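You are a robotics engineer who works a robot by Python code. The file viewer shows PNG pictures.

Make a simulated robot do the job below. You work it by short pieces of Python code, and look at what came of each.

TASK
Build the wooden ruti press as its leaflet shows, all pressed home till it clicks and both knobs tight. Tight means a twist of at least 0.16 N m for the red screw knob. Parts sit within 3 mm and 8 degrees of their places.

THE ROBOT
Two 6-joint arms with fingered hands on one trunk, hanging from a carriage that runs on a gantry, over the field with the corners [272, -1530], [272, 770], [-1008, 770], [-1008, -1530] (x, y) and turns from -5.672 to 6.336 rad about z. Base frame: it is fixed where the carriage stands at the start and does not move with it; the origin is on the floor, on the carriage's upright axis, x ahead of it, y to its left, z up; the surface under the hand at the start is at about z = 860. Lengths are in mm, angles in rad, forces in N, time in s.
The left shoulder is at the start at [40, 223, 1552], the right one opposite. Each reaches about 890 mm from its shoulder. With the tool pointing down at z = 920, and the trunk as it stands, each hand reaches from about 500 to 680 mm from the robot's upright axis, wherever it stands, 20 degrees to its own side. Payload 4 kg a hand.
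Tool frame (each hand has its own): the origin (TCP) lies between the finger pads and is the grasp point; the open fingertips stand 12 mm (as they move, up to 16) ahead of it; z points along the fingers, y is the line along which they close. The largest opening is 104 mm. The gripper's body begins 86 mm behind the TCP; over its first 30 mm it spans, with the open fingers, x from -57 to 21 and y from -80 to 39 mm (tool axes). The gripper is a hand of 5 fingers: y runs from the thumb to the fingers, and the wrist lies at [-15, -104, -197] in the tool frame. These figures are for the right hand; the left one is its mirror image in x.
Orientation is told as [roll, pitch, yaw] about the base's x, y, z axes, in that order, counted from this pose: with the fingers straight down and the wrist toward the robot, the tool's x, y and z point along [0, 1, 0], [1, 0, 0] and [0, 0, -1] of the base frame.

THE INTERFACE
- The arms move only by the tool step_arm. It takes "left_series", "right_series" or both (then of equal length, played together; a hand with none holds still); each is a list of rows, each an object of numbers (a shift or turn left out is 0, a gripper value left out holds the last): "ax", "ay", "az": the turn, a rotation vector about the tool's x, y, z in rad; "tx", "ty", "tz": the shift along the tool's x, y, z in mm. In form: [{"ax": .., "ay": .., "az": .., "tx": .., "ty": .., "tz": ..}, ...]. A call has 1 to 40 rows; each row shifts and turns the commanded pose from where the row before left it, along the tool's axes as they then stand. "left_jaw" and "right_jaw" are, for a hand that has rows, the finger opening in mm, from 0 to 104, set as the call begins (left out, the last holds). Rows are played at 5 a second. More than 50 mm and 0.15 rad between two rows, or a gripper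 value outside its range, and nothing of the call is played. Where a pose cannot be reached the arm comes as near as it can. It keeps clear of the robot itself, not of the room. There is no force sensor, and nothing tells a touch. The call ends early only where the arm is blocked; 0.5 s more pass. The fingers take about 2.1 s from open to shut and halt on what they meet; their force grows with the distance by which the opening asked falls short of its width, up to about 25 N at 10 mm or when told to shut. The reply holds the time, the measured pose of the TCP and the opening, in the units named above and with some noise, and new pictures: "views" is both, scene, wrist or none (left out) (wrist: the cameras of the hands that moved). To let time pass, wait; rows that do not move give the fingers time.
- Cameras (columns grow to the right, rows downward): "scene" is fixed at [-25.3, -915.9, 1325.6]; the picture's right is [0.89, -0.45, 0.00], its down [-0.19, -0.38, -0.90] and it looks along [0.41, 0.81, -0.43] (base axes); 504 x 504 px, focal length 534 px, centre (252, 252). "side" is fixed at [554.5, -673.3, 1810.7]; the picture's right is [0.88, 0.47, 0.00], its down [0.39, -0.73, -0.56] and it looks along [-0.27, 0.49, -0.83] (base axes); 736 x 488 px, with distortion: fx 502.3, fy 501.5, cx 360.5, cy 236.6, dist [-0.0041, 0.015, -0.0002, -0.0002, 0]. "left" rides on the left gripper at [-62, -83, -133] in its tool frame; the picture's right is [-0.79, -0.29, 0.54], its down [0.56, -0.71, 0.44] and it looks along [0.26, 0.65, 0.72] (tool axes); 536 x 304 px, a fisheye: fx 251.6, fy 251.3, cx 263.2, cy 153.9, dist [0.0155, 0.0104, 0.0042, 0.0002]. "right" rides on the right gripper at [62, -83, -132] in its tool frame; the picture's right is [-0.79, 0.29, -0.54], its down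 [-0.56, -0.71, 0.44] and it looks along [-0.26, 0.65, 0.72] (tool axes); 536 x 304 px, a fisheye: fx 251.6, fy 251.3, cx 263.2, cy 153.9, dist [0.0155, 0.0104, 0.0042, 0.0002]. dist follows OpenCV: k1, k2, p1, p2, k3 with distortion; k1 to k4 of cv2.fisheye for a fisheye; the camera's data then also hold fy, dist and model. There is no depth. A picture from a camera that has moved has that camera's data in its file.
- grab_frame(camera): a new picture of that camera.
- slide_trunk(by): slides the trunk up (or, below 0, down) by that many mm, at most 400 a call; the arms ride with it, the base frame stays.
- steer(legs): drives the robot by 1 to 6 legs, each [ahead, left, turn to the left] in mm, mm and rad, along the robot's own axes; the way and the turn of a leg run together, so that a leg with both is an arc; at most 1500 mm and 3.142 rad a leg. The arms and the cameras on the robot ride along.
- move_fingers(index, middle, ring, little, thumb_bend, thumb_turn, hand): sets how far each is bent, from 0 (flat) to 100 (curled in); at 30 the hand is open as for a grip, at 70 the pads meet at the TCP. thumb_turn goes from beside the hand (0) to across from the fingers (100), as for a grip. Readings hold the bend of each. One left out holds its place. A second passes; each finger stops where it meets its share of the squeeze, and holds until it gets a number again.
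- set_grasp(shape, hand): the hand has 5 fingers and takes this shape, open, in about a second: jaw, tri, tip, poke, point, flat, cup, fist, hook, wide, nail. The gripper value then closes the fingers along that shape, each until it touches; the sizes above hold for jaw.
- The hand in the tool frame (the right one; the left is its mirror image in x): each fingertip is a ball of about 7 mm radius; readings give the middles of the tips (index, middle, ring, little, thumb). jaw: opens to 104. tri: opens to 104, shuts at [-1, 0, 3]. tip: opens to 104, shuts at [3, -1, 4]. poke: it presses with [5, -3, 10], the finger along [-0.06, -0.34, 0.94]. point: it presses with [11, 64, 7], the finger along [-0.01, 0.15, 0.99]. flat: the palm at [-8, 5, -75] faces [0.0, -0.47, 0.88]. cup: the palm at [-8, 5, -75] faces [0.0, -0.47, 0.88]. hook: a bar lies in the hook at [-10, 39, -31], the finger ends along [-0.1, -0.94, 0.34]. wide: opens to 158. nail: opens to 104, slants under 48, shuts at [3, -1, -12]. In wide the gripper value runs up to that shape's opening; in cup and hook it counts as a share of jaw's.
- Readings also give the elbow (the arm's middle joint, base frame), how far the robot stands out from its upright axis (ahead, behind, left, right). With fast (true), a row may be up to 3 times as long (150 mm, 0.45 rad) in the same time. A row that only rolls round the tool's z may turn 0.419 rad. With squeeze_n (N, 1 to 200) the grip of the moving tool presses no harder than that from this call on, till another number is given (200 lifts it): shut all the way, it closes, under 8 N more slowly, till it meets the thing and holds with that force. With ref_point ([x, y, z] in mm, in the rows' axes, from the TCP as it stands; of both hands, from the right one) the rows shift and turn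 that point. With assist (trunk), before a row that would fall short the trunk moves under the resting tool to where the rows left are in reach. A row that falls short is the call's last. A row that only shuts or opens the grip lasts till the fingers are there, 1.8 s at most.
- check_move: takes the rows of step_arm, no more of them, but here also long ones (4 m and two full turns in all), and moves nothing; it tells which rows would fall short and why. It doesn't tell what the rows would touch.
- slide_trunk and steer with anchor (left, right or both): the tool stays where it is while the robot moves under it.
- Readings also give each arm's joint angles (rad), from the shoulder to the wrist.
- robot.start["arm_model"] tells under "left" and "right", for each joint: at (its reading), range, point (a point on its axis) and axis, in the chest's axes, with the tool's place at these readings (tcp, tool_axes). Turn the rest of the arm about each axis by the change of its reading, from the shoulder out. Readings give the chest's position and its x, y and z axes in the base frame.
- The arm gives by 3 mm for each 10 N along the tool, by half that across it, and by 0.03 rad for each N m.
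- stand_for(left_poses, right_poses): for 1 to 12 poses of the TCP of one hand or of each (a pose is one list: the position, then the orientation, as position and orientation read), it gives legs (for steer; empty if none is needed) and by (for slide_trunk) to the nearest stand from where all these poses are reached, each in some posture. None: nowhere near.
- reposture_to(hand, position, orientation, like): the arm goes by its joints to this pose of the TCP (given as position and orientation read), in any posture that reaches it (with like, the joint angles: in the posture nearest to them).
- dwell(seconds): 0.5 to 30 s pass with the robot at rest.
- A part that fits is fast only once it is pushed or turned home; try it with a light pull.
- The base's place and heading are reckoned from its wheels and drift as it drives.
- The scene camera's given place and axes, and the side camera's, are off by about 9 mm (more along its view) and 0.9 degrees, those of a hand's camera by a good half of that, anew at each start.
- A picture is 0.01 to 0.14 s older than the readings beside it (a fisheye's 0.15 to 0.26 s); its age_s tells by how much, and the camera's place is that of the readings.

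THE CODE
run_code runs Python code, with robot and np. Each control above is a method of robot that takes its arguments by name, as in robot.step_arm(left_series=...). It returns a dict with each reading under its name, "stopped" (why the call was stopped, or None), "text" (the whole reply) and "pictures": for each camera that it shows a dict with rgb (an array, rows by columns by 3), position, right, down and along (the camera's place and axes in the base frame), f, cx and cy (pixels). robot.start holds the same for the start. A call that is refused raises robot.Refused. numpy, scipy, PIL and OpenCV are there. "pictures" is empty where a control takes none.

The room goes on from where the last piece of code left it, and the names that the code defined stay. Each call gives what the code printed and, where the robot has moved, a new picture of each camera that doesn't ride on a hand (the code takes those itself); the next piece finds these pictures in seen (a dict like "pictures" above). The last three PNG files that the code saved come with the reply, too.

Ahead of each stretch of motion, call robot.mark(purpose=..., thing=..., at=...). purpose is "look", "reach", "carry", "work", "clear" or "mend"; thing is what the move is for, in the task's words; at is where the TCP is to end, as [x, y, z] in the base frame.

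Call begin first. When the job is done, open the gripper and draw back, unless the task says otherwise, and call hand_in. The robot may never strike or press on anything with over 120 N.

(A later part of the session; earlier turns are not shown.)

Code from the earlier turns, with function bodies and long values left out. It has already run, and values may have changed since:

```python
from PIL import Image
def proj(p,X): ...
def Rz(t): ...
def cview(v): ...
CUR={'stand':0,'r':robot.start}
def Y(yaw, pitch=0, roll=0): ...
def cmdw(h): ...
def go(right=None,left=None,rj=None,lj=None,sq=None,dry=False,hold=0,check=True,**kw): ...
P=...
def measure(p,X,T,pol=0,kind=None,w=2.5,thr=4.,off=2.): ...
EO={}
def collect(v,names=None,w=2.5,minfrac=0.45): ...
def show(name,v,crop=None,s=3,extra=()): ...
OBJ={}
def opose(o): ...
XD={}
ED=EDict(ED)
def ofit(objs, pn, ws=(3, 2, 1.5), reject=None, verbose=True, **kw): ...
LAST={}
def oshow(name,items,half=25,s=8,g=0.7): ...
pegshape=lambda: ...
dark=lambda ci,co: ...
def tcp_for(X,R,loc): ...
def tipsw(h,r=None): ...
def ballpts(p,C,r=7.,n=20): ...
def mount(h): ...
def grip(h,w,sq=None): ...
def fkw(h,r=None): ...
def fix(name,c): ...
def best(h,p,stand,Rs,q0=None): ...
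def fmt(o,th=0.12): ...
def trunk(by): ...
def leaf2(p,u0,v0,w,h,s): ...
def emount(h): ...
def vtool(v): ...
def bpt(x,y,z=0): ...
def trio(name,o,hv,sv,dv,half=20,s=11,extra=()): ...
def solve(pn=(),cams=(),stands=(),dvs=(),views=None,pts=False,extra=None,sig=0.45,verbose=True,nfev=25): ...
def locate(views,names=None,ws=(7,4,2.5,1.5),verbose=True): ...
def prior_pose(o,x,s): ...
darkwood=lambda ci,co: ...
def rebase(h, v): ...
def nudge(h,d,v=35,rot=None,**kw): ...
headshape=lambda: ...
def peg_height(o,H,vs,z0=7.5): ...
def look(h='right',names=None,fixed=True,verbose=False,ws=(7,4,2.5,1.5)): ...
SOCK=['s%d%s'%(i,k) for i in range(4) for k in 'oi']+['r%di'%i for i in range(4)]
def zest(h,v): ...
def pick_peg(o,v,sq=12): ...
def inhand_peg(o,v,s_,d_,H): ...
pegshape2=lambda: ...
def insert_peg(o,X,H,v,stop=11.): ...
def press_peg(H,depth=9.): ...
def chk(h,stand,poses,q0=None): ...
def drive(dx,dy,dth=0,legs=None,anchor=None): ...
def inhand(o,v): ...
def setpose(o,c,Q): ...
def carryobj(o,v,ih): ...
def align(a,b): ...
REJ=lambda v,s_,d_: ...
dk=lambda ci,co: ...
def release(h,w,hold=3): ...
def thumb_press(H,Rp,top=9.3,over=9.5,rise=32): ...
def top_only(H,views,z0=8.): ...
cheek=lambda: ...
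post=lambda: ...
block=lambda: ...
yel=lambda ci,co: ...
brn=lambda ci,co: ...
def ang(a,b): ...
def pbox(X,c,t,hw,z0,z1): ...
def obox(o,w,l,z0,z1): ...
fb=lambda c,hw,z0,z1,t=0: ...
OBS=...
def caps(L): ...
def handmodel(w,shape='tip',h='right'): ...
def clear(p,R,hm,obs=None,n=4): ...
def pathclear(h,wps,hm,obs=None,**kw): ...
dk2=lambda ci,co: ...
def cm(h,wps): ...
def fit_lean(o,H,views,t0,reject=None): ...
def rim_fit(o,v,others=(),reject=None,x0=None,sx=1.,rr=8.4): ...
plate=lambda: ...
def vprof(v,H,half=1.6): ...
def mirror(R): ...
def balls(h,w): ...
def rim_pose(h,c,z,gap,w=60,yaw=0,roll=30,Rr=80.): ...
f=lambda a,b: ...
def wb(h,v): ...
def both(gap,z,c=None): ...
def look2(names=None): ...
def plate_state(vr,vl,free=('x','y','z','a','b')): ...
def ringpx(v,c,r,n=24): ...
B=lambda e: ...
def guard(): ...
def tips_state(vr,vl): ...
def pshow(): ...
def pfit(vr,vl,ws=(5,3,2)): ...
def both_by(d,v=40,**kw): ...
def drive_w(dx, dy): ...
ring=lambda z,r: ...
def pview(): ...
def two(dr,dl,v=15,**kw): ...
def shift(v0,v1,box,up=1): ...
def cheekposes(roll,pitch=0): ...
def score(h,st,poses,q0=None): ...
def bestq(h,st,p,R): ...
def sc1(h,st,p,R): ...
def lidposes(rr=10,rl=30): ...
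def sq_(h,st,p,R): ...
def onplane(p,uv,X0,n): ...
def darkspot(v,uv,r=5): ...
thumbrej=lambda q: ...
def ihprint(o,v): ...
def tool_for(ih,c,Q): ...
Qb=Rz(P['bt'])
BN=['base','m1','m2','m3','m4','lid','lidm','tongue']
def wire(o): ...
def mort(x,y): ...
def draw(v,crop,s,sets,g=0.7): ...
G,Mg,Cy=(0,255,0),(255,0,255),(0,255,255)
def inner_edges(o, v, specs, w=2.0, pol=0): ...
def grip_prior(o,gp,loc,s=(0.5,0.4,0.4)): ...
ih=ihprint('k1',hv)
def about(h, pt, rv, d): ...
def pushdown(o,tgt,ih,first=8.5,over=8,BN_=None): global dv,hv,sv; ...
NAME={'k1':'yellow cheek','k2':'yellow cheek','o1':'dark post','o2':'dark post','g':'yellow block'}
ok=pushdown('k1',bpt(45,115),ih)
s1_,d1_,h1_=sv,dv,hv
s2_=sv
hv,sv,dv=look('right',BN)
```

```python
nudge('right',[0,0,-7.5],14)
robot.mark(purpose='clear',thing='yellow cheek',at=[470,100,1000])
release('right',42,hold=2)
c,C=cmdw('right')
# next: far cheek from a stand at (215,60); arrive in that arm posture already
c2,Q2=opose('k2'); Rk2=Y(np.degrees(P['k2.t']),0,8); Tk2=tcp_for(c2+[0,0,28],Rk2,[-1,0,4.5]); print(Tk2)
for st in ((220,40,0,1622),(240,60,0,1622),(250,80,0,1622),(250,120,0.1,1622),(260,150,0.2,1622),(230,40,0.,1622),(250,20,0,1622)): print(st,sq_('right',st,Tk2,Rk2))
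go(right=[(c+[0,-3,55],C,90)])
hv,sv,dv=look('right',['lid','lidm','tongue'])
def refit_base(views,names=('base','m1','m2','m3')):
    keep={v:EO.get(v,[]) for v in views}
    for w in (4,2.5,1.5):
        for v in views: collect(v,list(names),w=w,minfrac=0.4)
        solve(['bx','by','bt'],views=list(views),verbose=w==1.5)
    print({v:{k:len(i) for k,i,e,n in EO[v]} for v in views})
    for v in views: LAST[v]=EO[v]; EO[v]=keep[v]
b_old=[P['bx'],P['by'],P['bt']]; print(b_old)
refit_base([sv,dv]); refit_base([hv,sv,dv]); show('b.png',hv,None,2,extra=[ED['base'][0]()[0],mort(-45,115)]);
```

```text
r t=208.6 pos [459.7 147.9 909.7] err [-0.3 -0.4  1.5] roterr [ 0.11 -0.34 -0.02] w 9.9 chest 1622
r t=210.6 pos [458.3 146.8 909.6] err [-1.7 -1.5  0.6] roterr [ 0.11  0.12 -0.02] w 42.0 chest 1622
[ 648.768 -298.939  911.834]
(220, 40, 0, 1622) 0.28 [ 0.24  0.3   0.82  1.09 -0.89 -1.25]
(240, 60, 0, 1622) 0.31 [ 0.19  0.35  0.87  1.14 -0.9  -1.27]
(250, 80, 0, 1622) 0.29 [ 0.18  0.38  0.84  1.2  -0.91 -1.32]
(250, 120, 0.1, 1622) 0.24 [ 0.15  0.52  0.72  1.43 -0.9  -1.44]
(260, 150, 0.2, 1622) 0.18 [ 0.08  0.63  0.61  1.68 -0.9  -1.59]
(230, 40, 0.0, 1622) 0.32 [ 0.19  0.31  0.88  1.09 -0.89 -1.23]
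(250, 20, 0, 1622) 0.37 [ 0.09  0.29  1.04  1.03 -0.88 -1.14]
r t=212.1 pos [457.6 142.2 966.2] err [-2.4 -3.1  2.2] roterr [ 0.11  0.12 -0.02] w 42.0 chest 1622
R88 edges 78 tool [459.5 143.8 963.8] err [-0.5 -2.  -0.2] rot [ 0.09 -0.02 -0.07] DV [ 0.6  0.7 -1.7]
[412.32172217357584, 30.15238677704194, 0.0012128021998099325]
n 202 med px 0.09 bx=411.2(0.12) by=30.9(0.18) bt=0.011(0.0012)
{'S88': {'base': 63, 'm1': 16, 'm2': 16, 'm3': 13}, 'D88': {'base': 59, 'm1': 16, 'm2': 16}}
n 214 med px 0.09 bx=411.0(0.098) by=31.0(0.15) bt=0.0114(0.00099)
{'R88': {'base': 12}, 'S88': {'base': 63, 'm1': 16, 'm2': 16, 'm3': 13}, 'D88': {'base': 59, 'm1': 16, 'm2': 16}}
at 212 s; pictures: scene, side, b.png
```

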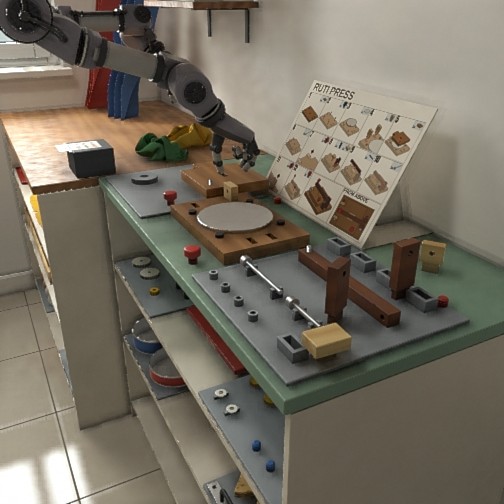

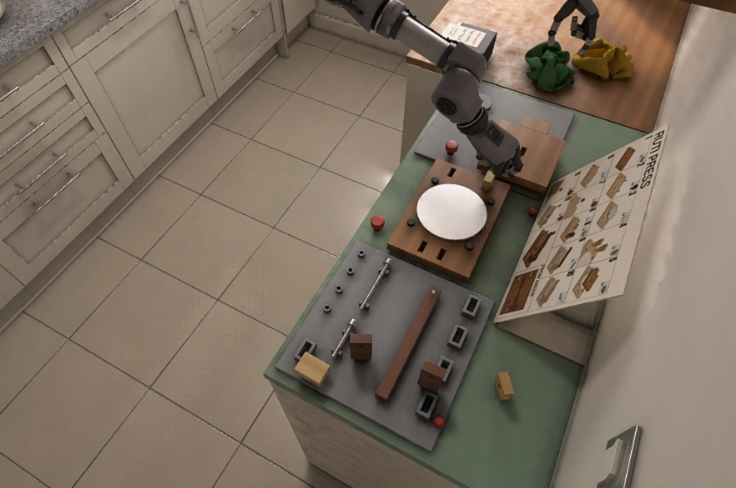

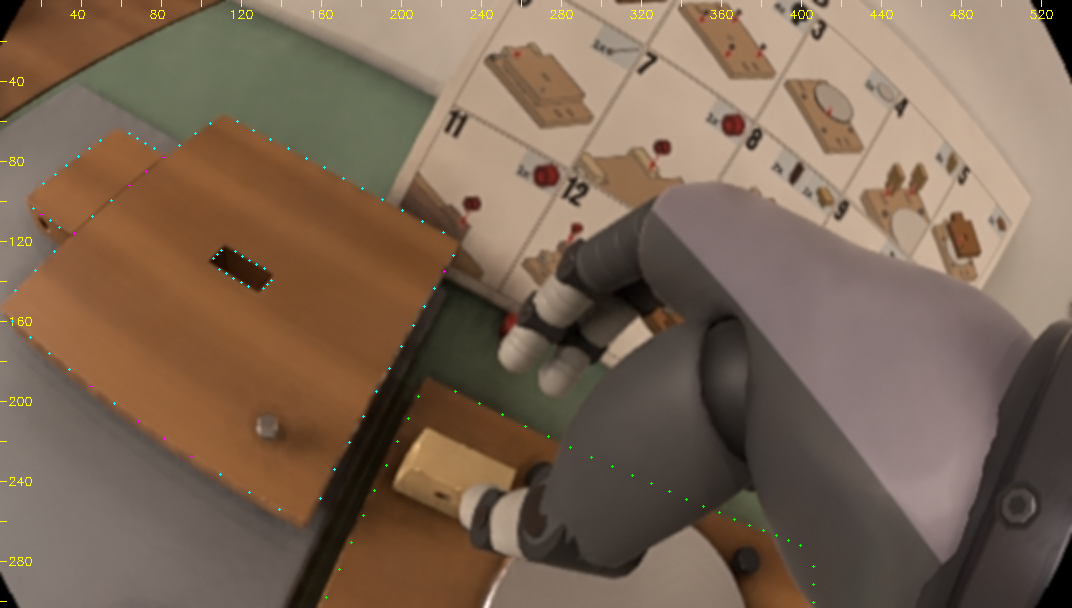

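```python
Qb=Rz(P['bt']); setpose('k1',bpt(45,115),Qb); setpose('q',bpt(0,0,8),np.eye(3))
def gbox(c,Q,half):
    c=np.asarray(c,float); half=np.asarray(half,float)
    def f(X): q=np.abs((X-c)@Q)-half; return np.linalg.norm(np.maximum(q,0),axis=1)+np.minimum(q.max(1),0)
    return f
u=np.array([743-592,0,1124-863.]); Lh=np.linalg.norm(u); u/=Lh
OBS['leaf']=gbox([(592+743)/2,37,(863+1124)/2],np.stack([u,[0,1,0],np.cross(u,[0,1,0])],1),[Lh/2,208,2])
OBS['wall']=lambda X:778-X[:,0]
x0,y0,_=CUR['r']['robot x, y, heading']; D=np.array([240-x0,60-y0,0]); H2=Tk2+[0,0,65]
hm42=handmodel(42,'tri'); 
print([clear(H2-D*(1-f)+[0,0,10],Rk2,hm42,n=2) for f in np.linspace(0,1,8)])
cl,Cl=cmdw('left'); print([clear(cl+D*f,Cl,handmodel(60,'tip','left'),n=2) for f in (0.5,0.8,1)])
```

```text
[{'leaf': 77.9, 'base': 87.2}, {'leaf': 63.1, 'base': 88.3}, {'leaf': 48.3, 'base': 92.4}, {'leaf': 33.5, 'mat': 107.1}, {'leaf': 18.6, 'mat': 107.1}, {'leaf': 20.4, 'k2': 86.1}, {'leaf': 45.3, 'k2': 63.8}, {'k2': 59.7, 'wall': 64.0}]
[{'leaf': 136.3, 'lid': 145.0}, {'leaf': 61.7, 'wall': 125.1}, {'leaf': 37.2, 'wall': 101.2}]
at 212 s; pictures: none, as the robot has not moved
```

```python
robot.mark(purpose='reach',thing='yellow cheek',at=Tk2.round().tolist())
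pre=H2-D+[-70,0,35]
print([clear(pre+D*f,Rk2,hm42,n=2) for f in np.linspace(0,1,6)])
go(right=[(pre,Rk2,200)],left=[(cl+[-50,10,0],Cl,100)])
drive(D[0],D[1])
go(right=[(H2+[-25,0,22],Rk2,150,20),(H2,Rk2,100)])
hv,sv,dv=look('right',SOCK)
ofit({'k2':[hv,sv,dv]},['k2.x','k2.y','k2.t'])
trio('a.png','k2',hv,sv,dv,half=30,s=8); show('b.png',hv,None,2);
```

```text
[{'base': 110.0, 'k1': 140.7}, {'base': 110.0, 'leaf': 130.3}, {'leaf': 109.5, 'base': 113.4}, {'leaf': 88.8, 'base': 129.8}, {'leaf': 84.6, 'o2': 88.4}, {'o2': 43.2, 'k2': 84.9}]
r t=214.2 pos [ 458.6  -19.4 1012.8] err [-0.2 -1.5  1. ] roterr [-0.14  0.04  0.06] w 42.0 chest 1622
l t=214.2 pos [ 442.3  512.6 1058.5] err [-1.2  0.   0.2] roterr [ 0.05 -0.18  0.34] w 61.6 chest 1622
r t=216.5 pos [ 575.3 -296.9 1013.1] err [-0.1 -0.5  0.3] roterr [-0.07  0.02  0.03] w 42.0 chest 1621
l t=216.5 pos [ 558.5  234.  1060.7] err [-0.4  0.   0.1] roterr [ 0.02 -0.09  0.17] w 61.6 chest 1621
carriage [238.3, 67.6, -0.001]
r t=218.6 pos [ 649.7 -300.4  977.8] err [ 1.  -1.5  1. ] roterr [-0.11 -0.01  0.29] w 42.0 chest 1621
R89 edges 64 tool [ 650.9 -299.9  977.5] err [ 0.9 -0.4  0.7] rot [-0.08 -0.17  0.34] DV [ 0.1 -0.  -0.9]
n 92 med px 0.20 k2.x=648.4(0.095) k2.y=-299.0(0.1) k2.t=0.64(0.0077)
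{'k2@R89': 48, 'k2@S89': 35, 'k2@D89': 6}
at 219 s; pictures: scene, side, a.png, b.png
```

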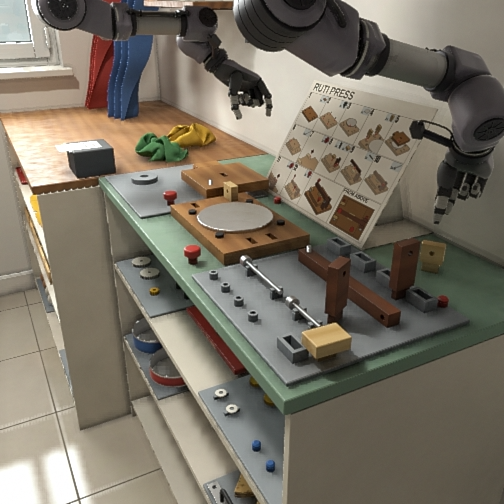

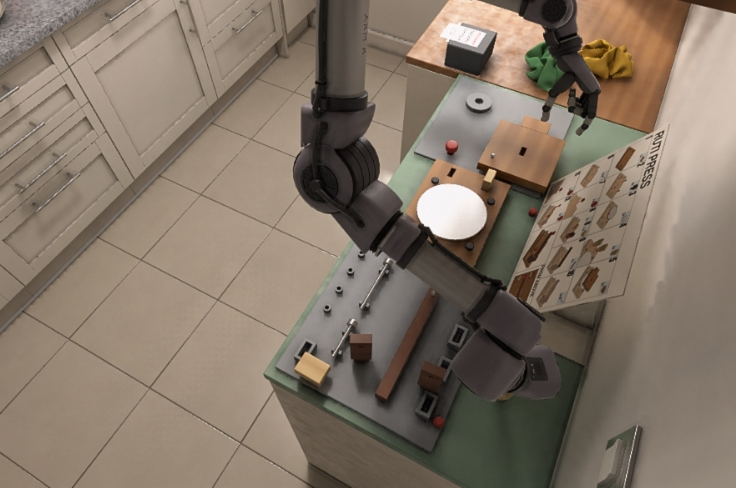

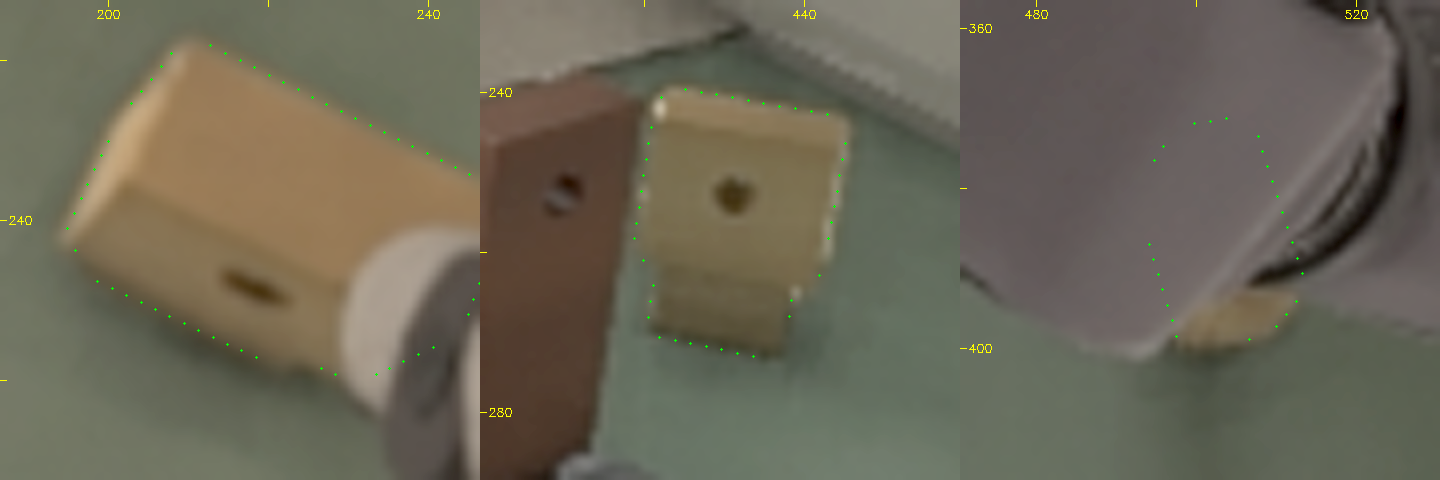

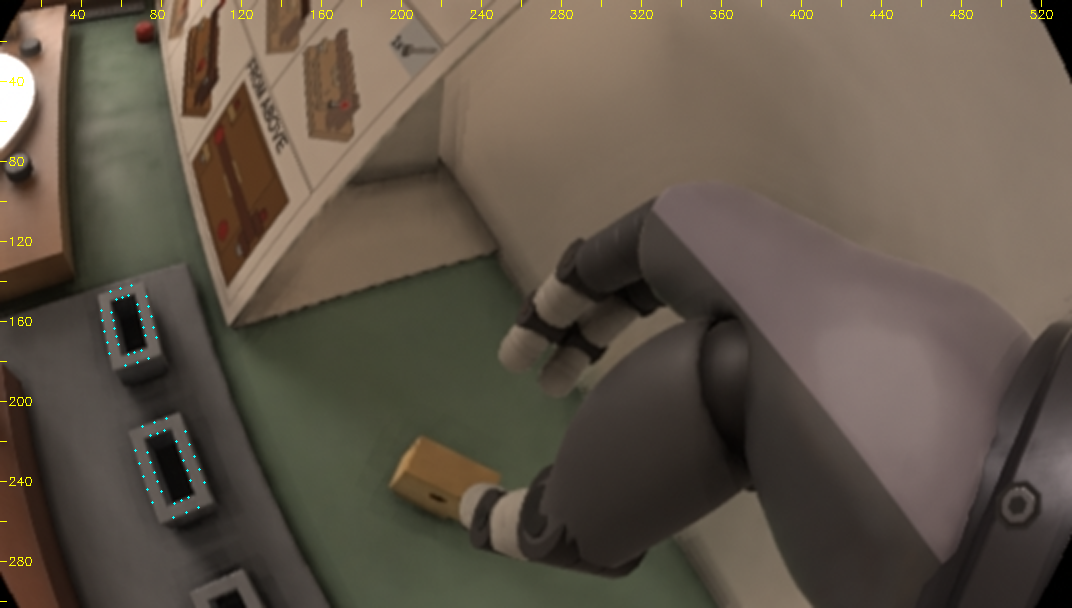

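```python
rebase('right',hv); c2,Q2=opose('k2')
Rk2=Y(np.degrees(P['k2.t']),0,8); Tk2=tcp_for(c2+[0,0,28],Rk2,[-1,-1,4.0])
go(right=[(Tk2,Rk2,55)],rj=32)
hv,sv,dv=look('right',SOCK,fixed=False)
p_,R_=vtool(hv); g_=(c2+[0,0,28]-p_)@R_; print('cheek grip point in tool',g_.round(1))
if abs(g_[1]+1)<2 and abs(g_[0]+1)<3:
    grip('right',0,15); ih=inhand('k2',hv)
    robot.mark(purpose='carry',thing='yellow cheek',at=bpt(-45,115,32).round().tolist())
    Rm=Y(5,0,8)
    go(right=[(Tk2+[0,0,45],Rk2,90,25),(np.array([570,-250,1010.]),Rm,170)])
    hv,sv,dv=look('right',SOCK)
    carryobj('k2',hv,ih)
    ofit({'k2':[hv,sv]},['k2.'+k for k in 'xyztab'],ws=(4,3,2),reject={hv:thumbrej})
    ih=ihprint('k2',hv); print(CUR['r']['right_fingertips']); trio('a.png','k2',hv,sv,dv,half=45,s=6)
```

```text
r t=220.4 pos [ 648.4 -297.6  910.4] err [-0.6  0.4 -0.9] roterr [-0.07 -0.06  0.27] w 29.4 chest 1621
R90 edges 64 tool [ 648.6 -297.2  910. ] err [-0.7  1.2 -1.3] rot [-0.07 -0.01  0.32] DV [ 0.3 -0.3 -0.6]
cheek grip point in tool [-1.7 -1.3  2.6]
r t=221.9 pos [ 648.6 -297.8  910.4] err [-0.8  0.5 -0.9] roterr [-0.11 -0.01  0.27] w 11.8 chest 1621
r t=224.2 pos [ 568.6 -249.8 1008.8] err [-1.4  0.2 -1.2] roterr [ 0.15 -0.1  -0.05] w 11.6 chest 1621
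R91 edges 77 tool [ 568.  -249.6 1009.3] err [-1.8  0.3 -0.7] rot [ 0.19 -0.16 -0.04] DV [-0.2  0.2 -0.1]
n 63 med px 0.14 k2.x=567.7(0.2) k2.y=-252.3(0.087) k2.z=979.1(0.3) k2.t=0.0782(0.019) k2.a=0.0102(0.0072) k2.b=0.0924(0.015)
{'k2@R91': 29, 'k2@S91': 28}
in hand [-7.  -0.6 29.6] pose [ 567.7 -252.3  979.1] [4.5 0.6 5.3]
[[7.0, 14.5, 4.5], [-9.9, 14.0, 4.7], [-26.9, -5.6, -65.5], [-42.3, -7.0, -70.9], [0.2, -14.5, 3.0]]
at 224 s; pictures: scene, side, a.png
```

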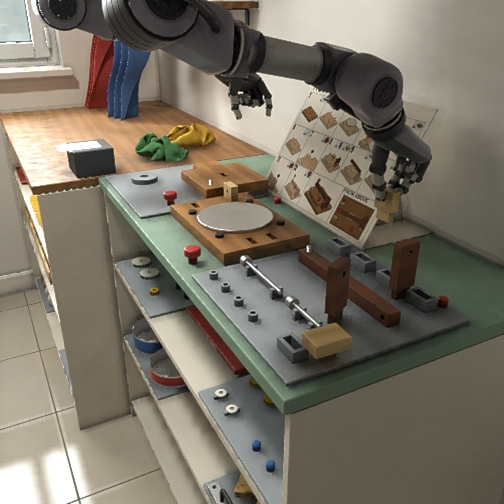

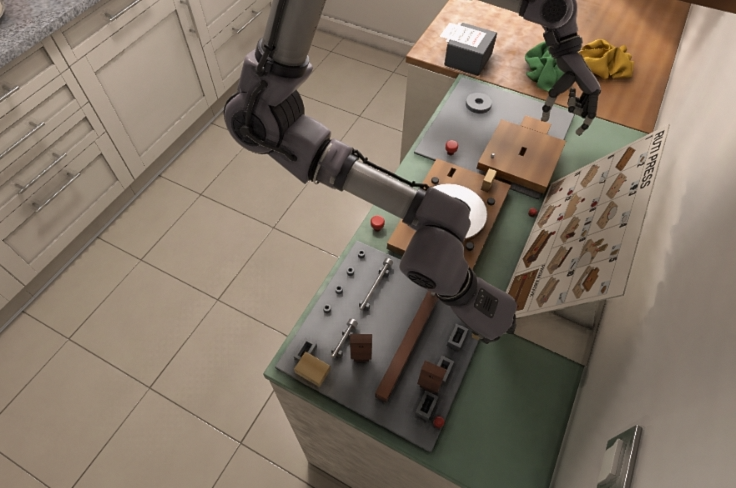

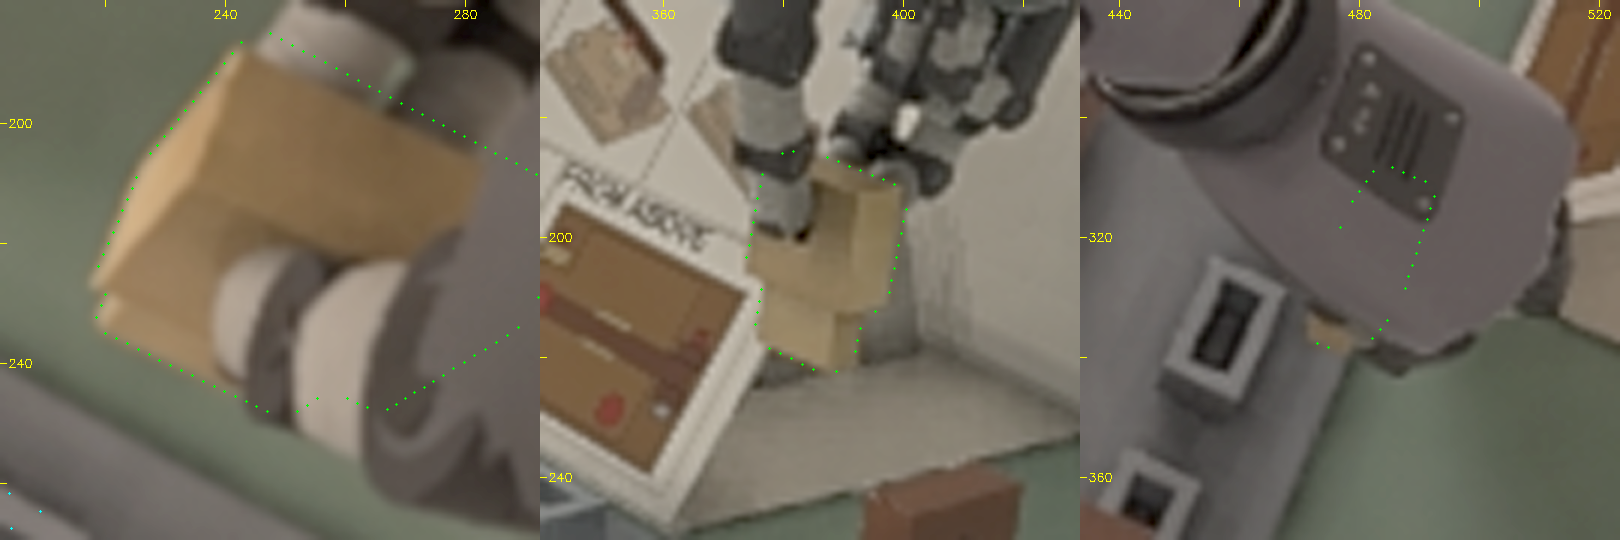

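```python
thumbrej=lambda q:(q[1]>220 and q[0]>234) or q[0]>277
P['k2.b']=0.03; P['k2.x']-=1.2
ofit({'k2':[hv,sv,dv]},['k2.'+k for k in 'xyztab'],ws=(4,3,2,1.5),reject={hv:thumbrej})
ih=ihprint('k2',hv)
Image.fromarray(np.hstack([draw(hv,(205,175,290,255),10,[(wire('k2'),G)]),draw(sv,(365,180,410,230),16,[(wire('k2'),G)])])).save('a.png')
```

```text
n 73 med px 0.15 k2.x=567.4(0.17) k2.y=-252.3(0.087) k2.z=979.4(0.3) k2.t=0.0883(0.015) k2.a=0.00429(0.0071) k2.b=0.0695(0.0053)
{'k2@R91': 37, 'k2@S91': 28, 'k2@D91': 2}
in hand [-6.9 -0.9 29.3] pose [ 567.4 -252.3  979.4] [5.1 0.2 4. ]
at 224 s; pictures: a.png
```

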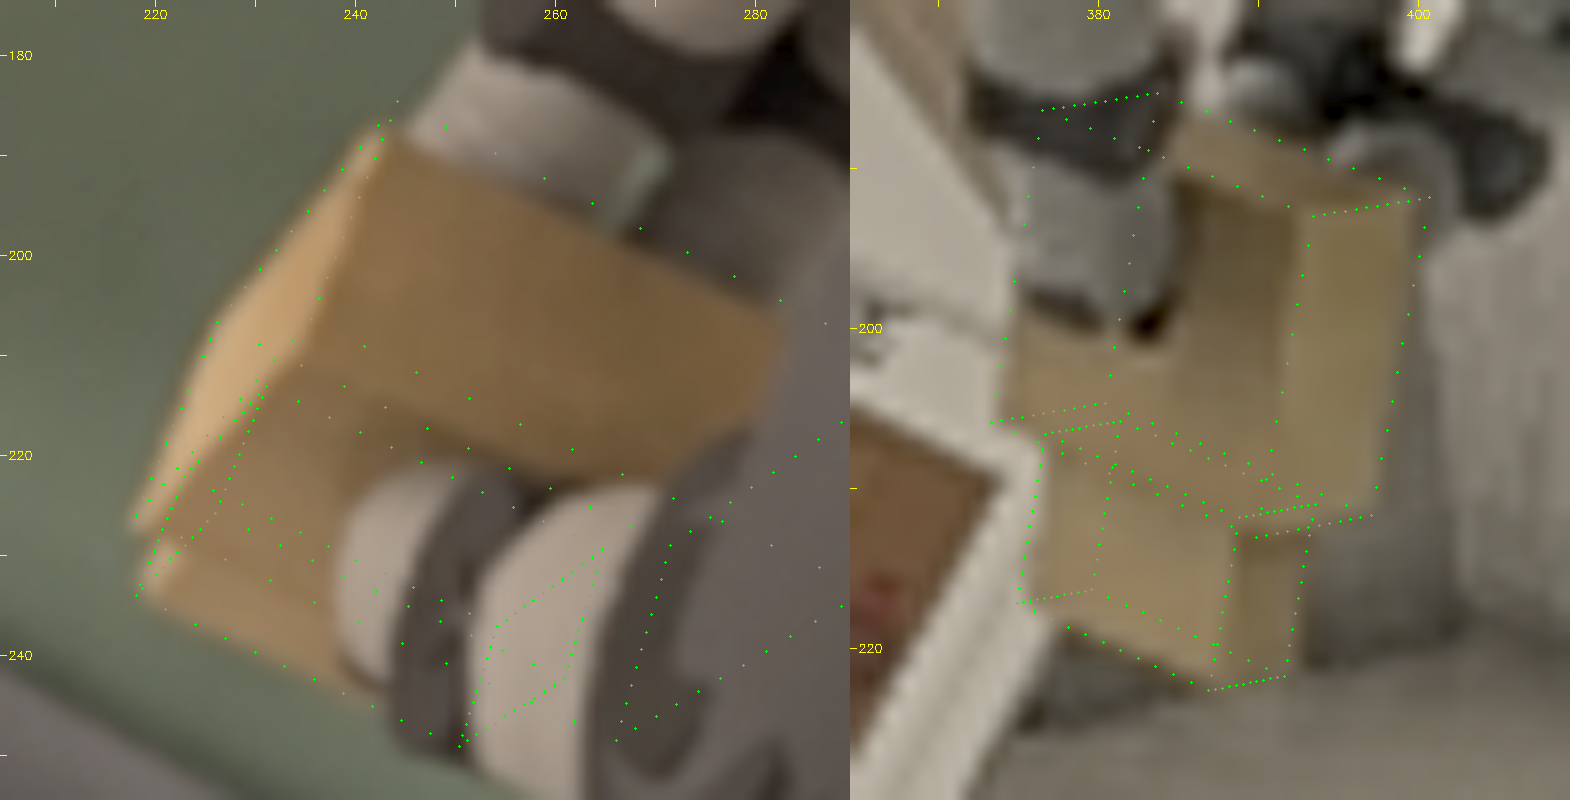

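```python
BE=[(0,1),(2,3),(4,5),(6,7),(0,2),(1,3),(4,6),(5,7),(0,4),(1,5),(2,6),(3,7)]
def hidden(Xl,camL,boxes,eps=0.25):
    # Xl: local points, camL: local camera; boxes: (lo,hi)
    hid=np.zeros(len(Xl),bool); d=camL-Xl
    for lo,hi in boxes:
        lo=lo+eps; hi=hi-eps
        with np.errstate(divide='ignore',invalid='ignore'): t0=(lo-Xl)/d; t1=(hi-Xl)/d
        tn=np.nanmax(np.minimum(t0,t1),1); tf=np.nanmin(np.maximum(t0,t1),1); hid|=(tf>np.maximum(tn,0))&(tn<1)
    return hid
def visedges(o,v,reject=None,step=2.,zmin=None,extra_occ=()):
    p=cview(v); c,Q=opose(o); camL=(p['position']-c)@Q; Vs=[V for V in OBJ[o][0]() if len(V)==8]; boxes=[(V.min(0),V.max(0)) for V in Vs]; XL=[];TL=[]
    for V in Vs:
        for i,j in BE:
            a,b=proj(p,V[[i,j]]@Q.T+c); L=np.linalg.norm(a-b)
            if L<5: continue
            n=max(1,int((L-4)/step)); t=np.linspace(2.2/L,1-2.2/L,n)[:,None]; X=V[i]+t*(V[j]-V[i]); XL.append(X); TL.append(np.tile((V[j]-V[i])/np.linalg.norm(V[j]-V[i]),(n,1)))
    XL=np.vstack(XL); TL=np.vstack(TL); ok=~hidden(XL,camL,boxes); W_=XL@Q.T+c; uv=proj(p,W_)
    for oo in extra_occ:
        c2,Q2=opose(oo); ok&=~hidden((W_-c2)@Q2,(p['position']-c2)@Q2,[(V.min(0),V.max(0)) for V in OBJ[oo][0]() if len(V)==8],-0.8)
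    if reject: ok&=np.array([not reject(q) for q in uv])
    if zmin is not None: ok&=W_[:,2]>zmin
    XL,TL=XL[ok],TL[ok]
    def fn(): c,Q=opose(o); return XL@Q.T+c,TL@Q.T
    return fn
print(type(ED),type(XD), ED.get('k2@'+hv) is not None)
def efit(o,views,pn='xyztab',ws=(3,2,1.5),reject=None,thr=2.5,extra=None,zmin=None,occ=(),verbose=True):
    keep={v:EO.get(v,[]) for v in views}
    for w in ws:
        cnt={}
        for v in views:
            k=o+'@'+v; fn=visedges(o,v,(reject or {}).get(v),zmin=zmin,extra_occ=occ); EO[v]=[]
            if len(fn()[0])==0: continue
            XD[k]=(fn,0,None); ok,e,n=measure(cview(v),*fn(),0,None,w,thr); cnt[v]=int(ok.sum())
            if ok.any(): EO[v]=[(k,np.where(ok)[0],e[ok],n[ok])]
        solve([o+'.'+k for k in pn],views=list(views),verbose=verbose and w==ws[-1],extra=extra)
    if verbose: print(cnt)
    for v in views: LAST[v]=EO[v]; EO[v]=keep[v]
P['k2.b']=0.02; P['k2.x']=566.2
srej=lambda q:q[0]<387 and q[1]<203
efit('k2',[hv,sv],reject={hv:thumbrej,sv:srej},ws=(2.5,2,1.5))
ih=ihprint('k2',hv)
Image.fromarray(np.hstack([draw(hv,(205,175,290,255),10,[(visedges('k2',hv)()[0],G)]),draw(sv,(365,180,410,230),16,[(visedges('k2',sv)()[0],G)])])).save('a.png')
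```

```text
<class 'EDict'> <class 'dict'> False
n 130 med px 0.16 k2.x=567.0(0.13) k2.y=-252.3(0.087) k2.z=979.4(0.23) k2.t=0.11(0.0055) k2.a=0.00301(0.0031) k2.b=0.0287(0.003)
{'R91': 81, 'S91': 43}
in hand [-6.9 -1.4 29.2] pose [ 567.  -252.3  979.4] [6.3 0.2 1.6]
at 224 s; pictures: a.png
```

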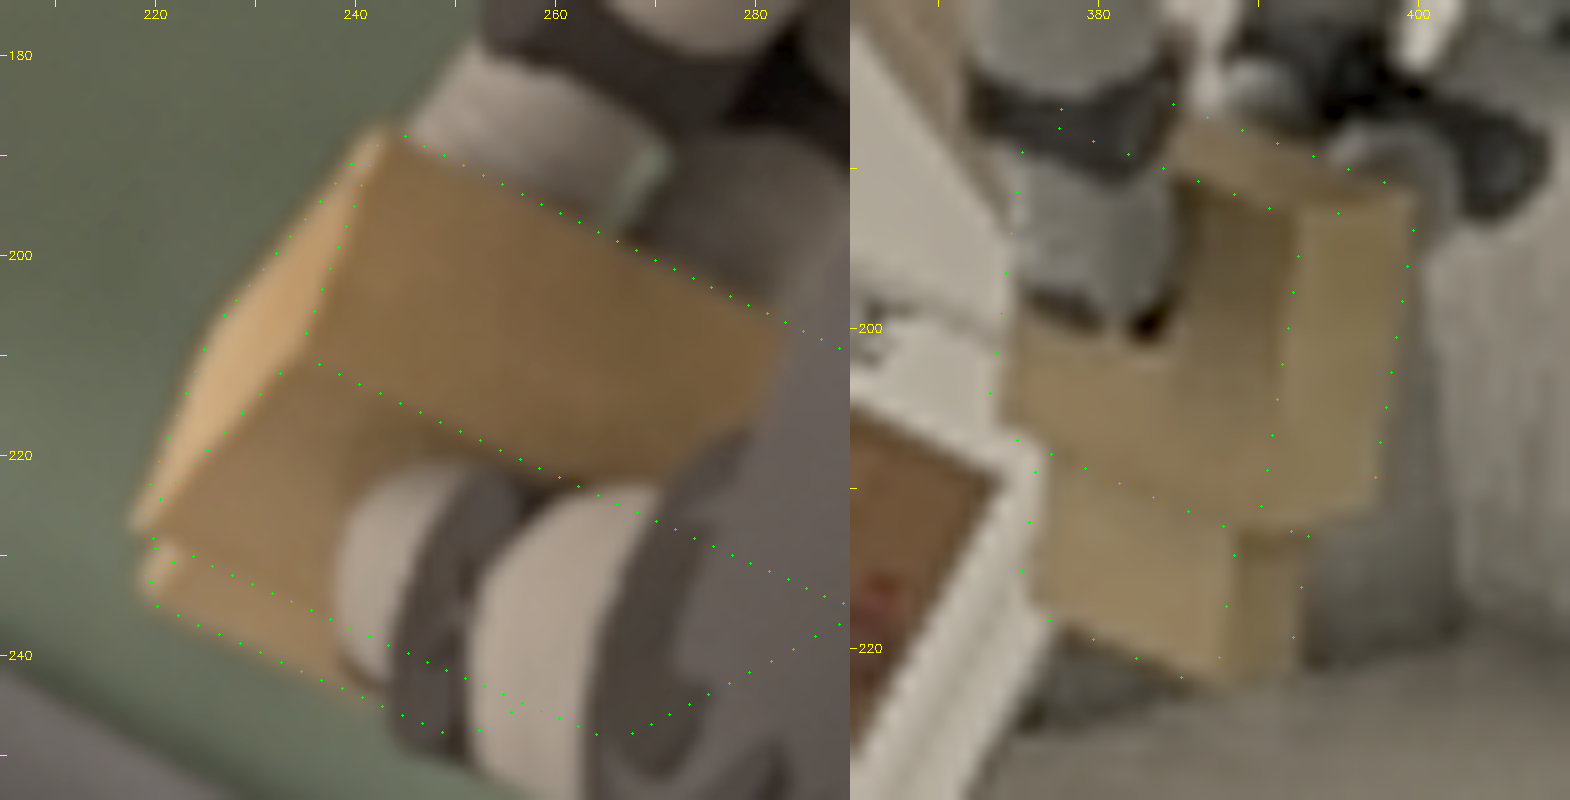

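```python
x0,y0,_=CUR['r']['robot x, y, heading']
drive(120-x0,339-y0)
tg=bpt(-45,115); T_,R_=tool_for(ih,tg+[0,0,20+5],Qb)
go(right=[(T_+[0,0,28],R_,150,14),(T_,R_,40)])
BN=['base','m1','m2','m3','lid','lidm','tongue']
hv,sv,dv=look('right',BN)
def hovercheck(o,ih,tg,mxy,rej,th=20,crop=(205,180,285,255)):
    carryobj(o,hv,ih); c0,Q0=opose(o); print('rigid: tenon end',(c0+Q0@[0,0,-th]-tg).round(2))
    e0=np.array([P[o+'.'+k] for k in 'xyztab']); pri=lambda:(np.array([P[o+'.'+k] for k in 'xyztab'])-e0)/[1,1,0.3,0.02,0.02,0.03]
    efit(o,[hv],reject={hv:rej},ws=(2,1.5),extra=pri)
    ih2=ihprint(o,hv); c,Q=opose(o); print('fit: tenon end',(c+Q@[0,0,-th]-tg).round(2),'base yaw',np.degrees(P['bt']).round(1))
    Image.fromarray(np.hstack([draw(hv,crop,11,[(visedges(o,hv)()[0],G),(mxy,Mg)]),draw(hv,crop,11,[])])).save('a.png'); return ih2
ih=hovercheck('k2',ih,tg,mort(-45,115),thumbrej); show('b.png',hv,None,2);
```

```text
r t=226.1 pos [ 451.2   27.4 1010.1] err [-0.4  0.  -0.4] roterr [ 0.07 -0.05 -0.03] w 12.0 chest 1622
l t=226.1 pos [ 441.9  510.8 1059.8] err [-0.  -0.1  0. ] roterr [ 0.01 -0.05  0.08] w 61.6 chest 1622
carriage [119.8, 339.4, -0.002]
r t=228.7 pos [366.8 145.3 941.2] err [ 1.6 -2.9 -1. ] roterr [-0.02 -0.13  0.31] w 11.0 chest 1622
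R92 edges 102 tool [365.7 145.4 941.4] err [ 0.5 -3.  -0.8] rot [-0.04 -0.19  0.23] DV [0.  0.  0.4]
rigid: tenon end [ 0.67 -2.89  4.23]
n 91 med px 0.15 k2.x=365.1(0.17) k2.y=143.2(0.097) k2.z=911.5(0.28) k2.t=0.00444(0.0059) k2.a=0.012(0.0033) k2.b=-0.0181(0.003)
{'R92': 79}
in hand [-6.3 -1.6 29.3] pose [365.1 143.2 911.5] [ 0.3  0.7 -1. ]
fit: tenon end [ 0.72 -2.04  4.27] base yaw 0.7
at 229 s; pictures: scene, side, a.png, b.png
```

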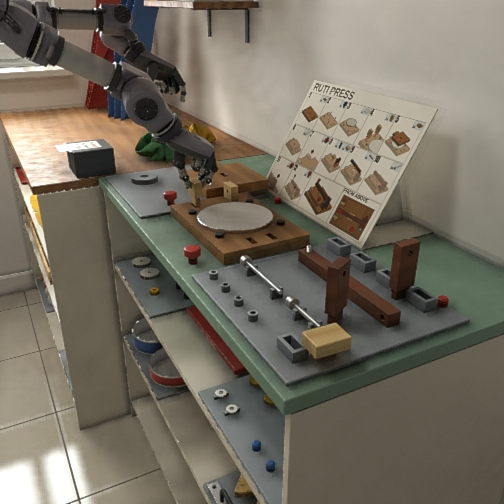

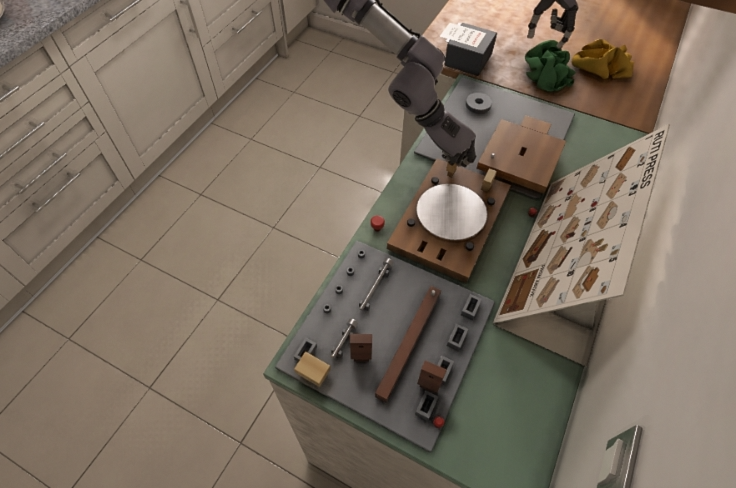

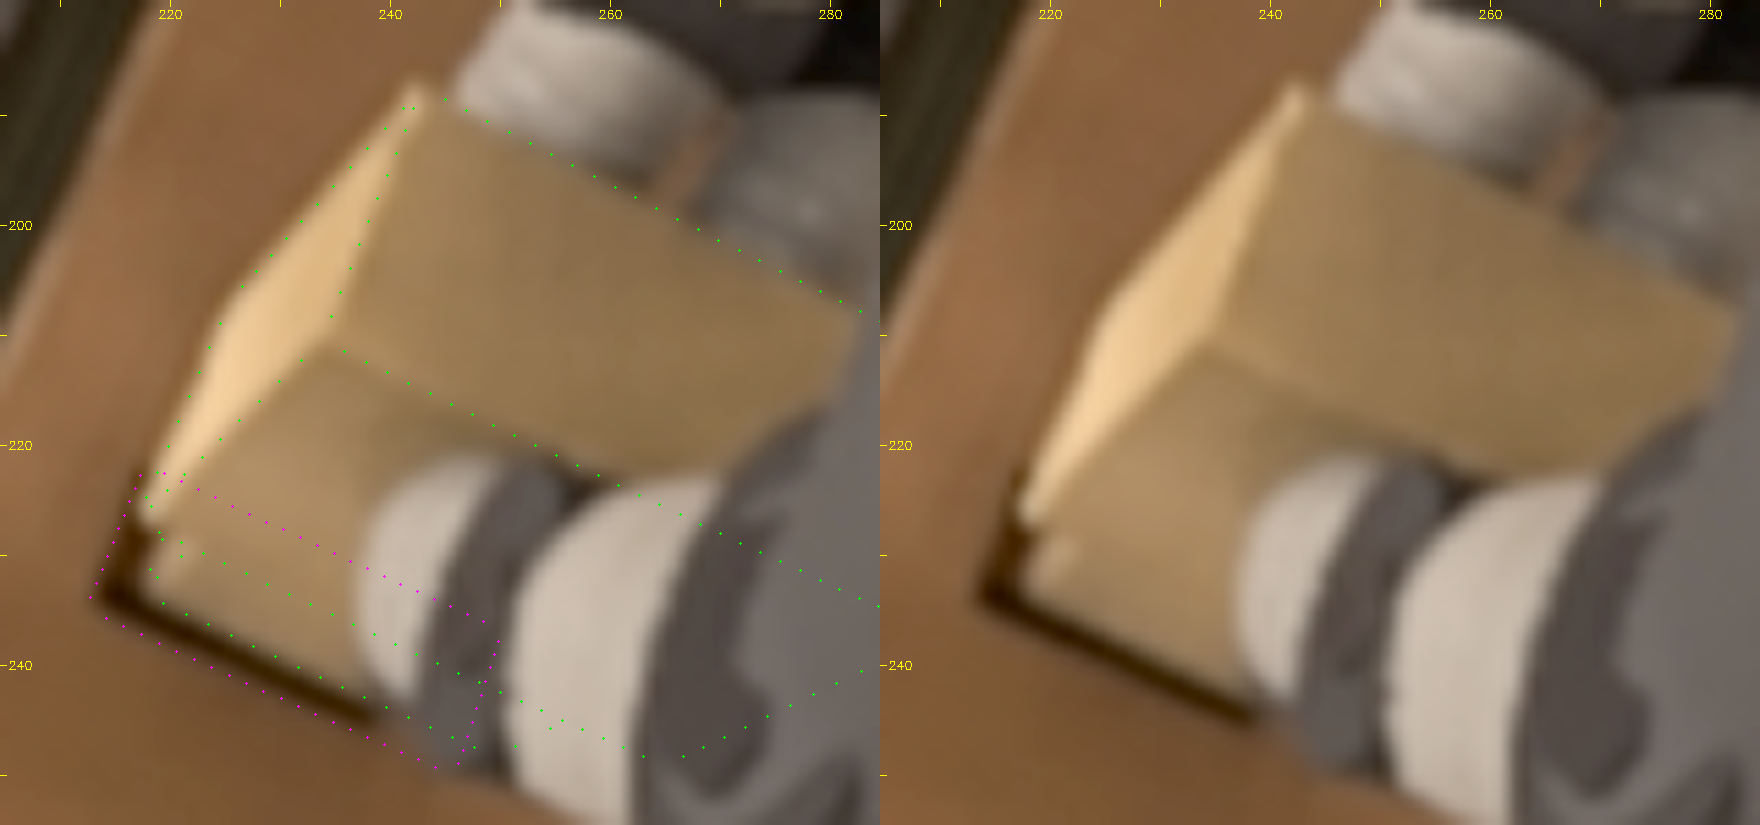

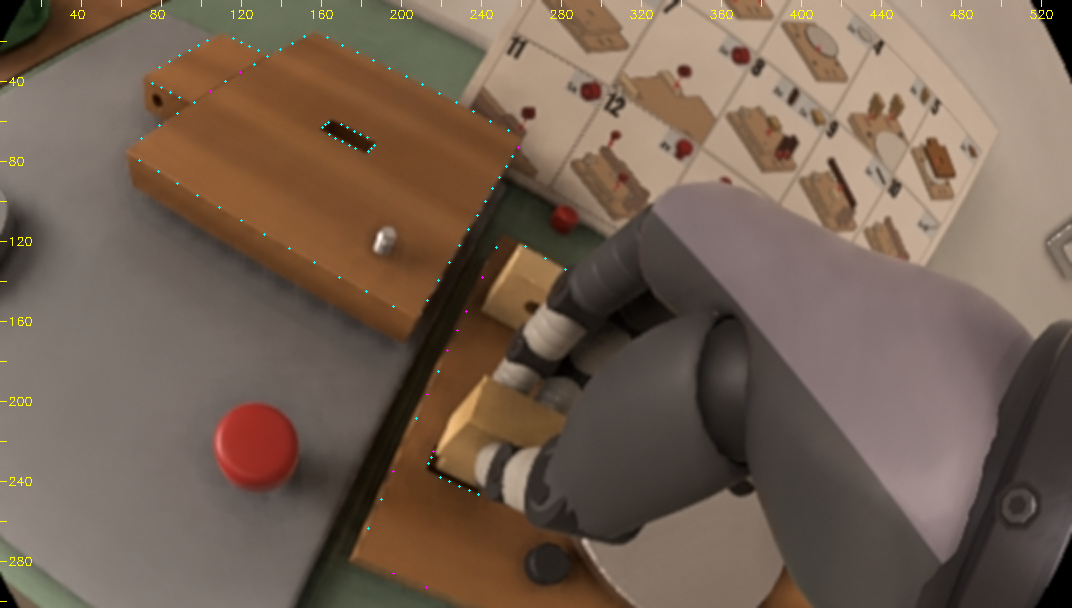

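```python
c,Q=opose('k2'); end=c+Q@[0,0,-20]
T_,R_=about('right',end,np.radians([-0.5,0.8,0.3]),[-0.6,1.8,-1.8])
go(right=[(T_,R_,10)])
hv,sv,dv=look('right',BN,fixed=False)
ih=hovercheck('k2',ih,tg,mort(-45,115),thumbrej)
```

```text
r t=229.3 pos [365.1 148.3 940.1] err [-0.1 -2.3 -0.2] roterr [ 0.19 -0.24  0.  ] w 11.0 chest 1622
R93 edges 88 tool [365.6 146.8 939.7] err [ 0.5 -3.7 -0.6] rot [ 0.25 -0.31 -0.14] DV [-0.1 -0.2  1.1]
rigid: tenon end [ 0.01 -0.81  2.56]
n 92 med px 0.14 k2.x=364.7(0.17) k2.y=144.5(0.1) k2.z=909.8(0.28) k2.t=-0.000677(0.0059) k2.a=0.00927(0.0033) k2.b=-0.0107(0.003)
{'R93': 80}
in hand [-6.3 -1.5 29.2] pose [364.7 144.5 909.8] [-0.   0.5 -0.6]
fit: tenon end [ 0.19 -0.79  2.61] base yaw 0.7
at 229 s; pictures: scene, side, a.png
```

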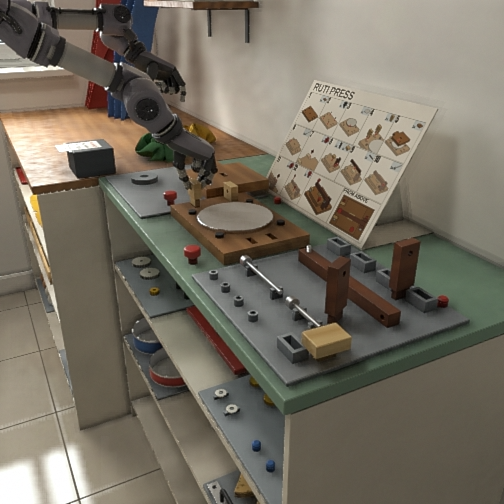

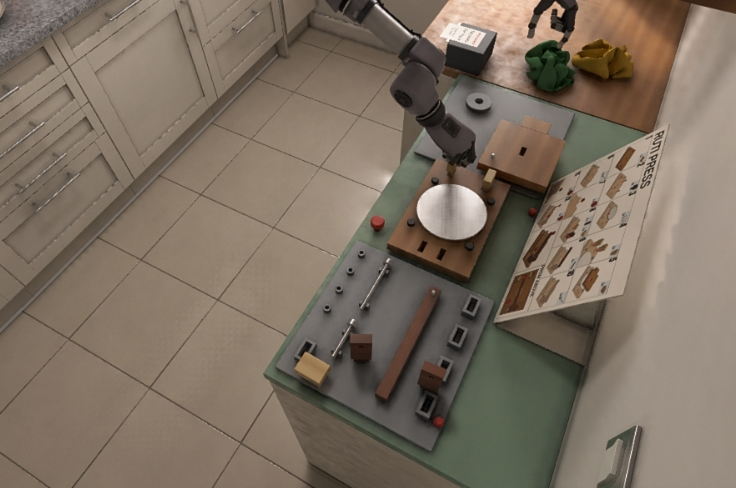

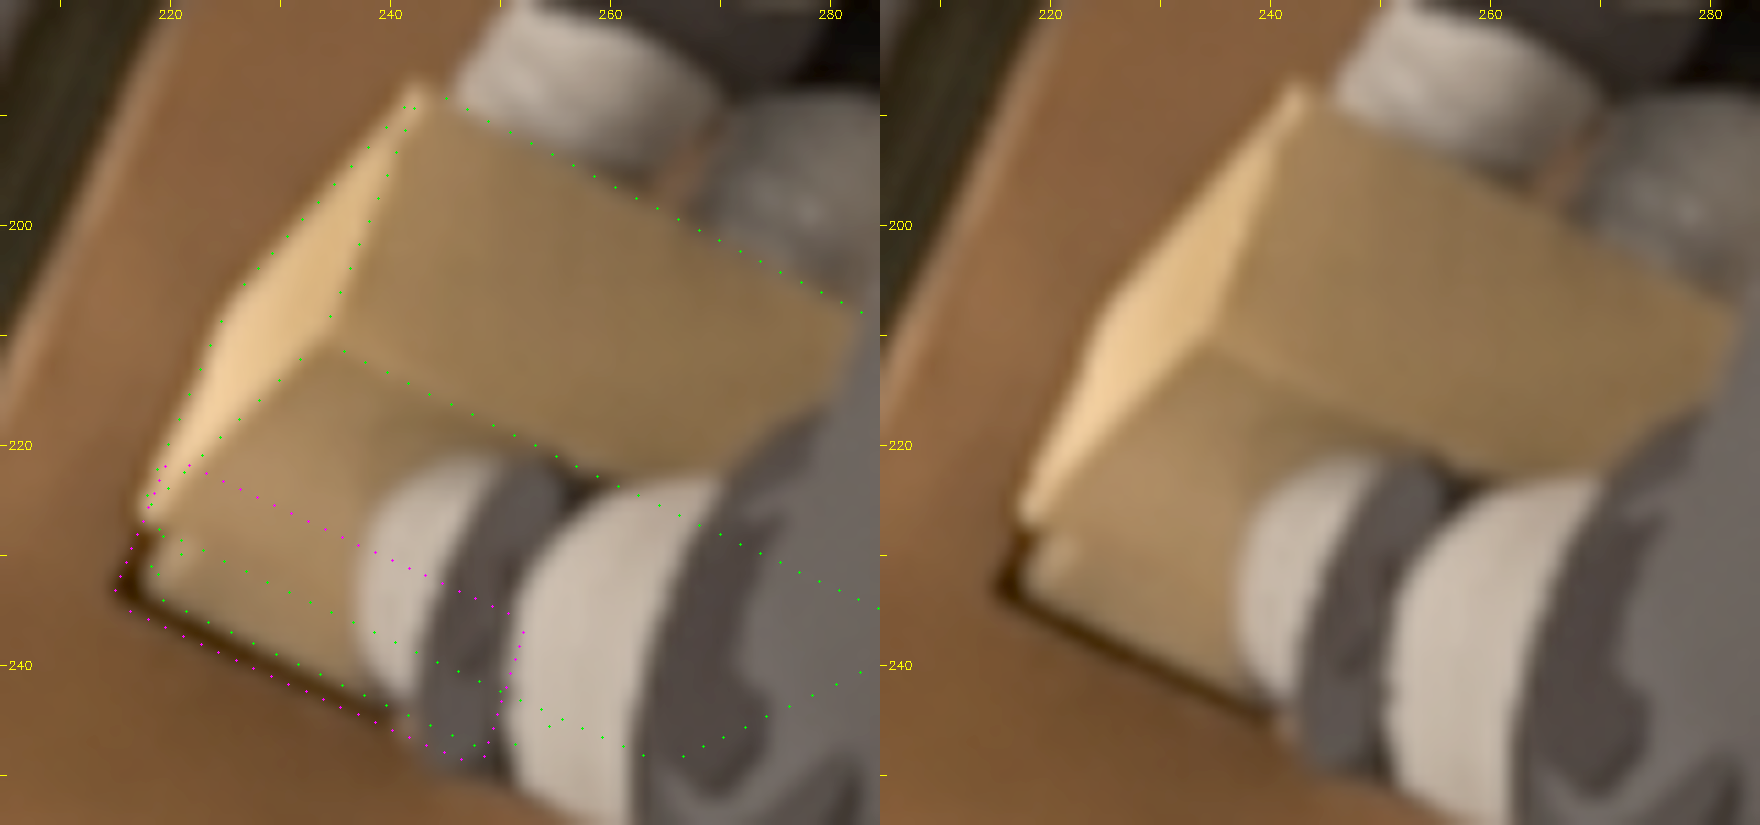

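```python
def pushdown(o,tgt,ih,lat=(0,0),first=8.,over=13,BN_=None):
    global hv,sv,dv
    cc,CC=cmdw('right'); c,Q=opose(o); dz=tgt[2]-c[2]; e0=vtool(hv)[0]-cc; cc=cc+[lat[0],lat[1],0]
    go(right=[(cc+[0,0,-0.7],CC,6,0.5),(cc+[0,0,-first],CC,12)])
    hv,sv,dv=look('right',BN_ or BN,fixed=False); ez=vtool(hv)[0][2]-cmdw('right')[0][2]-e0[2]; print('ez',ez)
    if ez<2.2:
        robot.mark(purpose='work',thing=NAME[o],at=(cc+[0,0,dz]).round().tolist())
        go(right=[(cc+[0,0,dz],CC,22,2),(cc+[-1,0,dz-over],CC,16)],sq=25)
    hv,sv,dv=look('right',BN_ or BN); carryobj(o,hv,ih); print('rigid estimate',(opose(o)[0]-tgt).round(1)); return ez<2.2
ok=pushdown('k2',tg,ih,lat=(0,1.0))
if ok: setpose('k2',tg,Qb)
Image.fromarray(np.hstack([draw(hv,(205,180,285,255),10,[(visedges('k2',hv,zmin=887)()[0],G)]),draw(sv,(180,183,215,213),25,[(visedges('k2',sv,zmin=887)()[0],G)])])).save('a.png')
```

```text
r t=230.6 pos [366.2 149.8 932.2] err [ 1.1 -1.6 -0.1] roterr [ 0.19 -0.36  0.  ] w 11.0 chest 1622
R94 edges 89 tool [364.6 149.4 932.4] err [-0.4 -2.1  0.1] rot [ 0.29 -0.34 -0.06] DV [-0.2  0.1  1.1]
ez 0.773694623995766
r t=232.4 pos [367.7 148.3 911.5] err [ 3.6 -3.2  6.8] roterr [-0.21 -0.7  -0.27] w 10.5 chest 1622
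R95 edges 74 tool [366.8 148.5 911. ] err [ 3.  -2.8  6.3] rot [ 0.05 -0.59 -0.17] DV [-0.8 -0.3  0.4]
rigid estimate [ 1.4  0.6 -6. ]
at 232 s; pictures: scene, side, a.png
```

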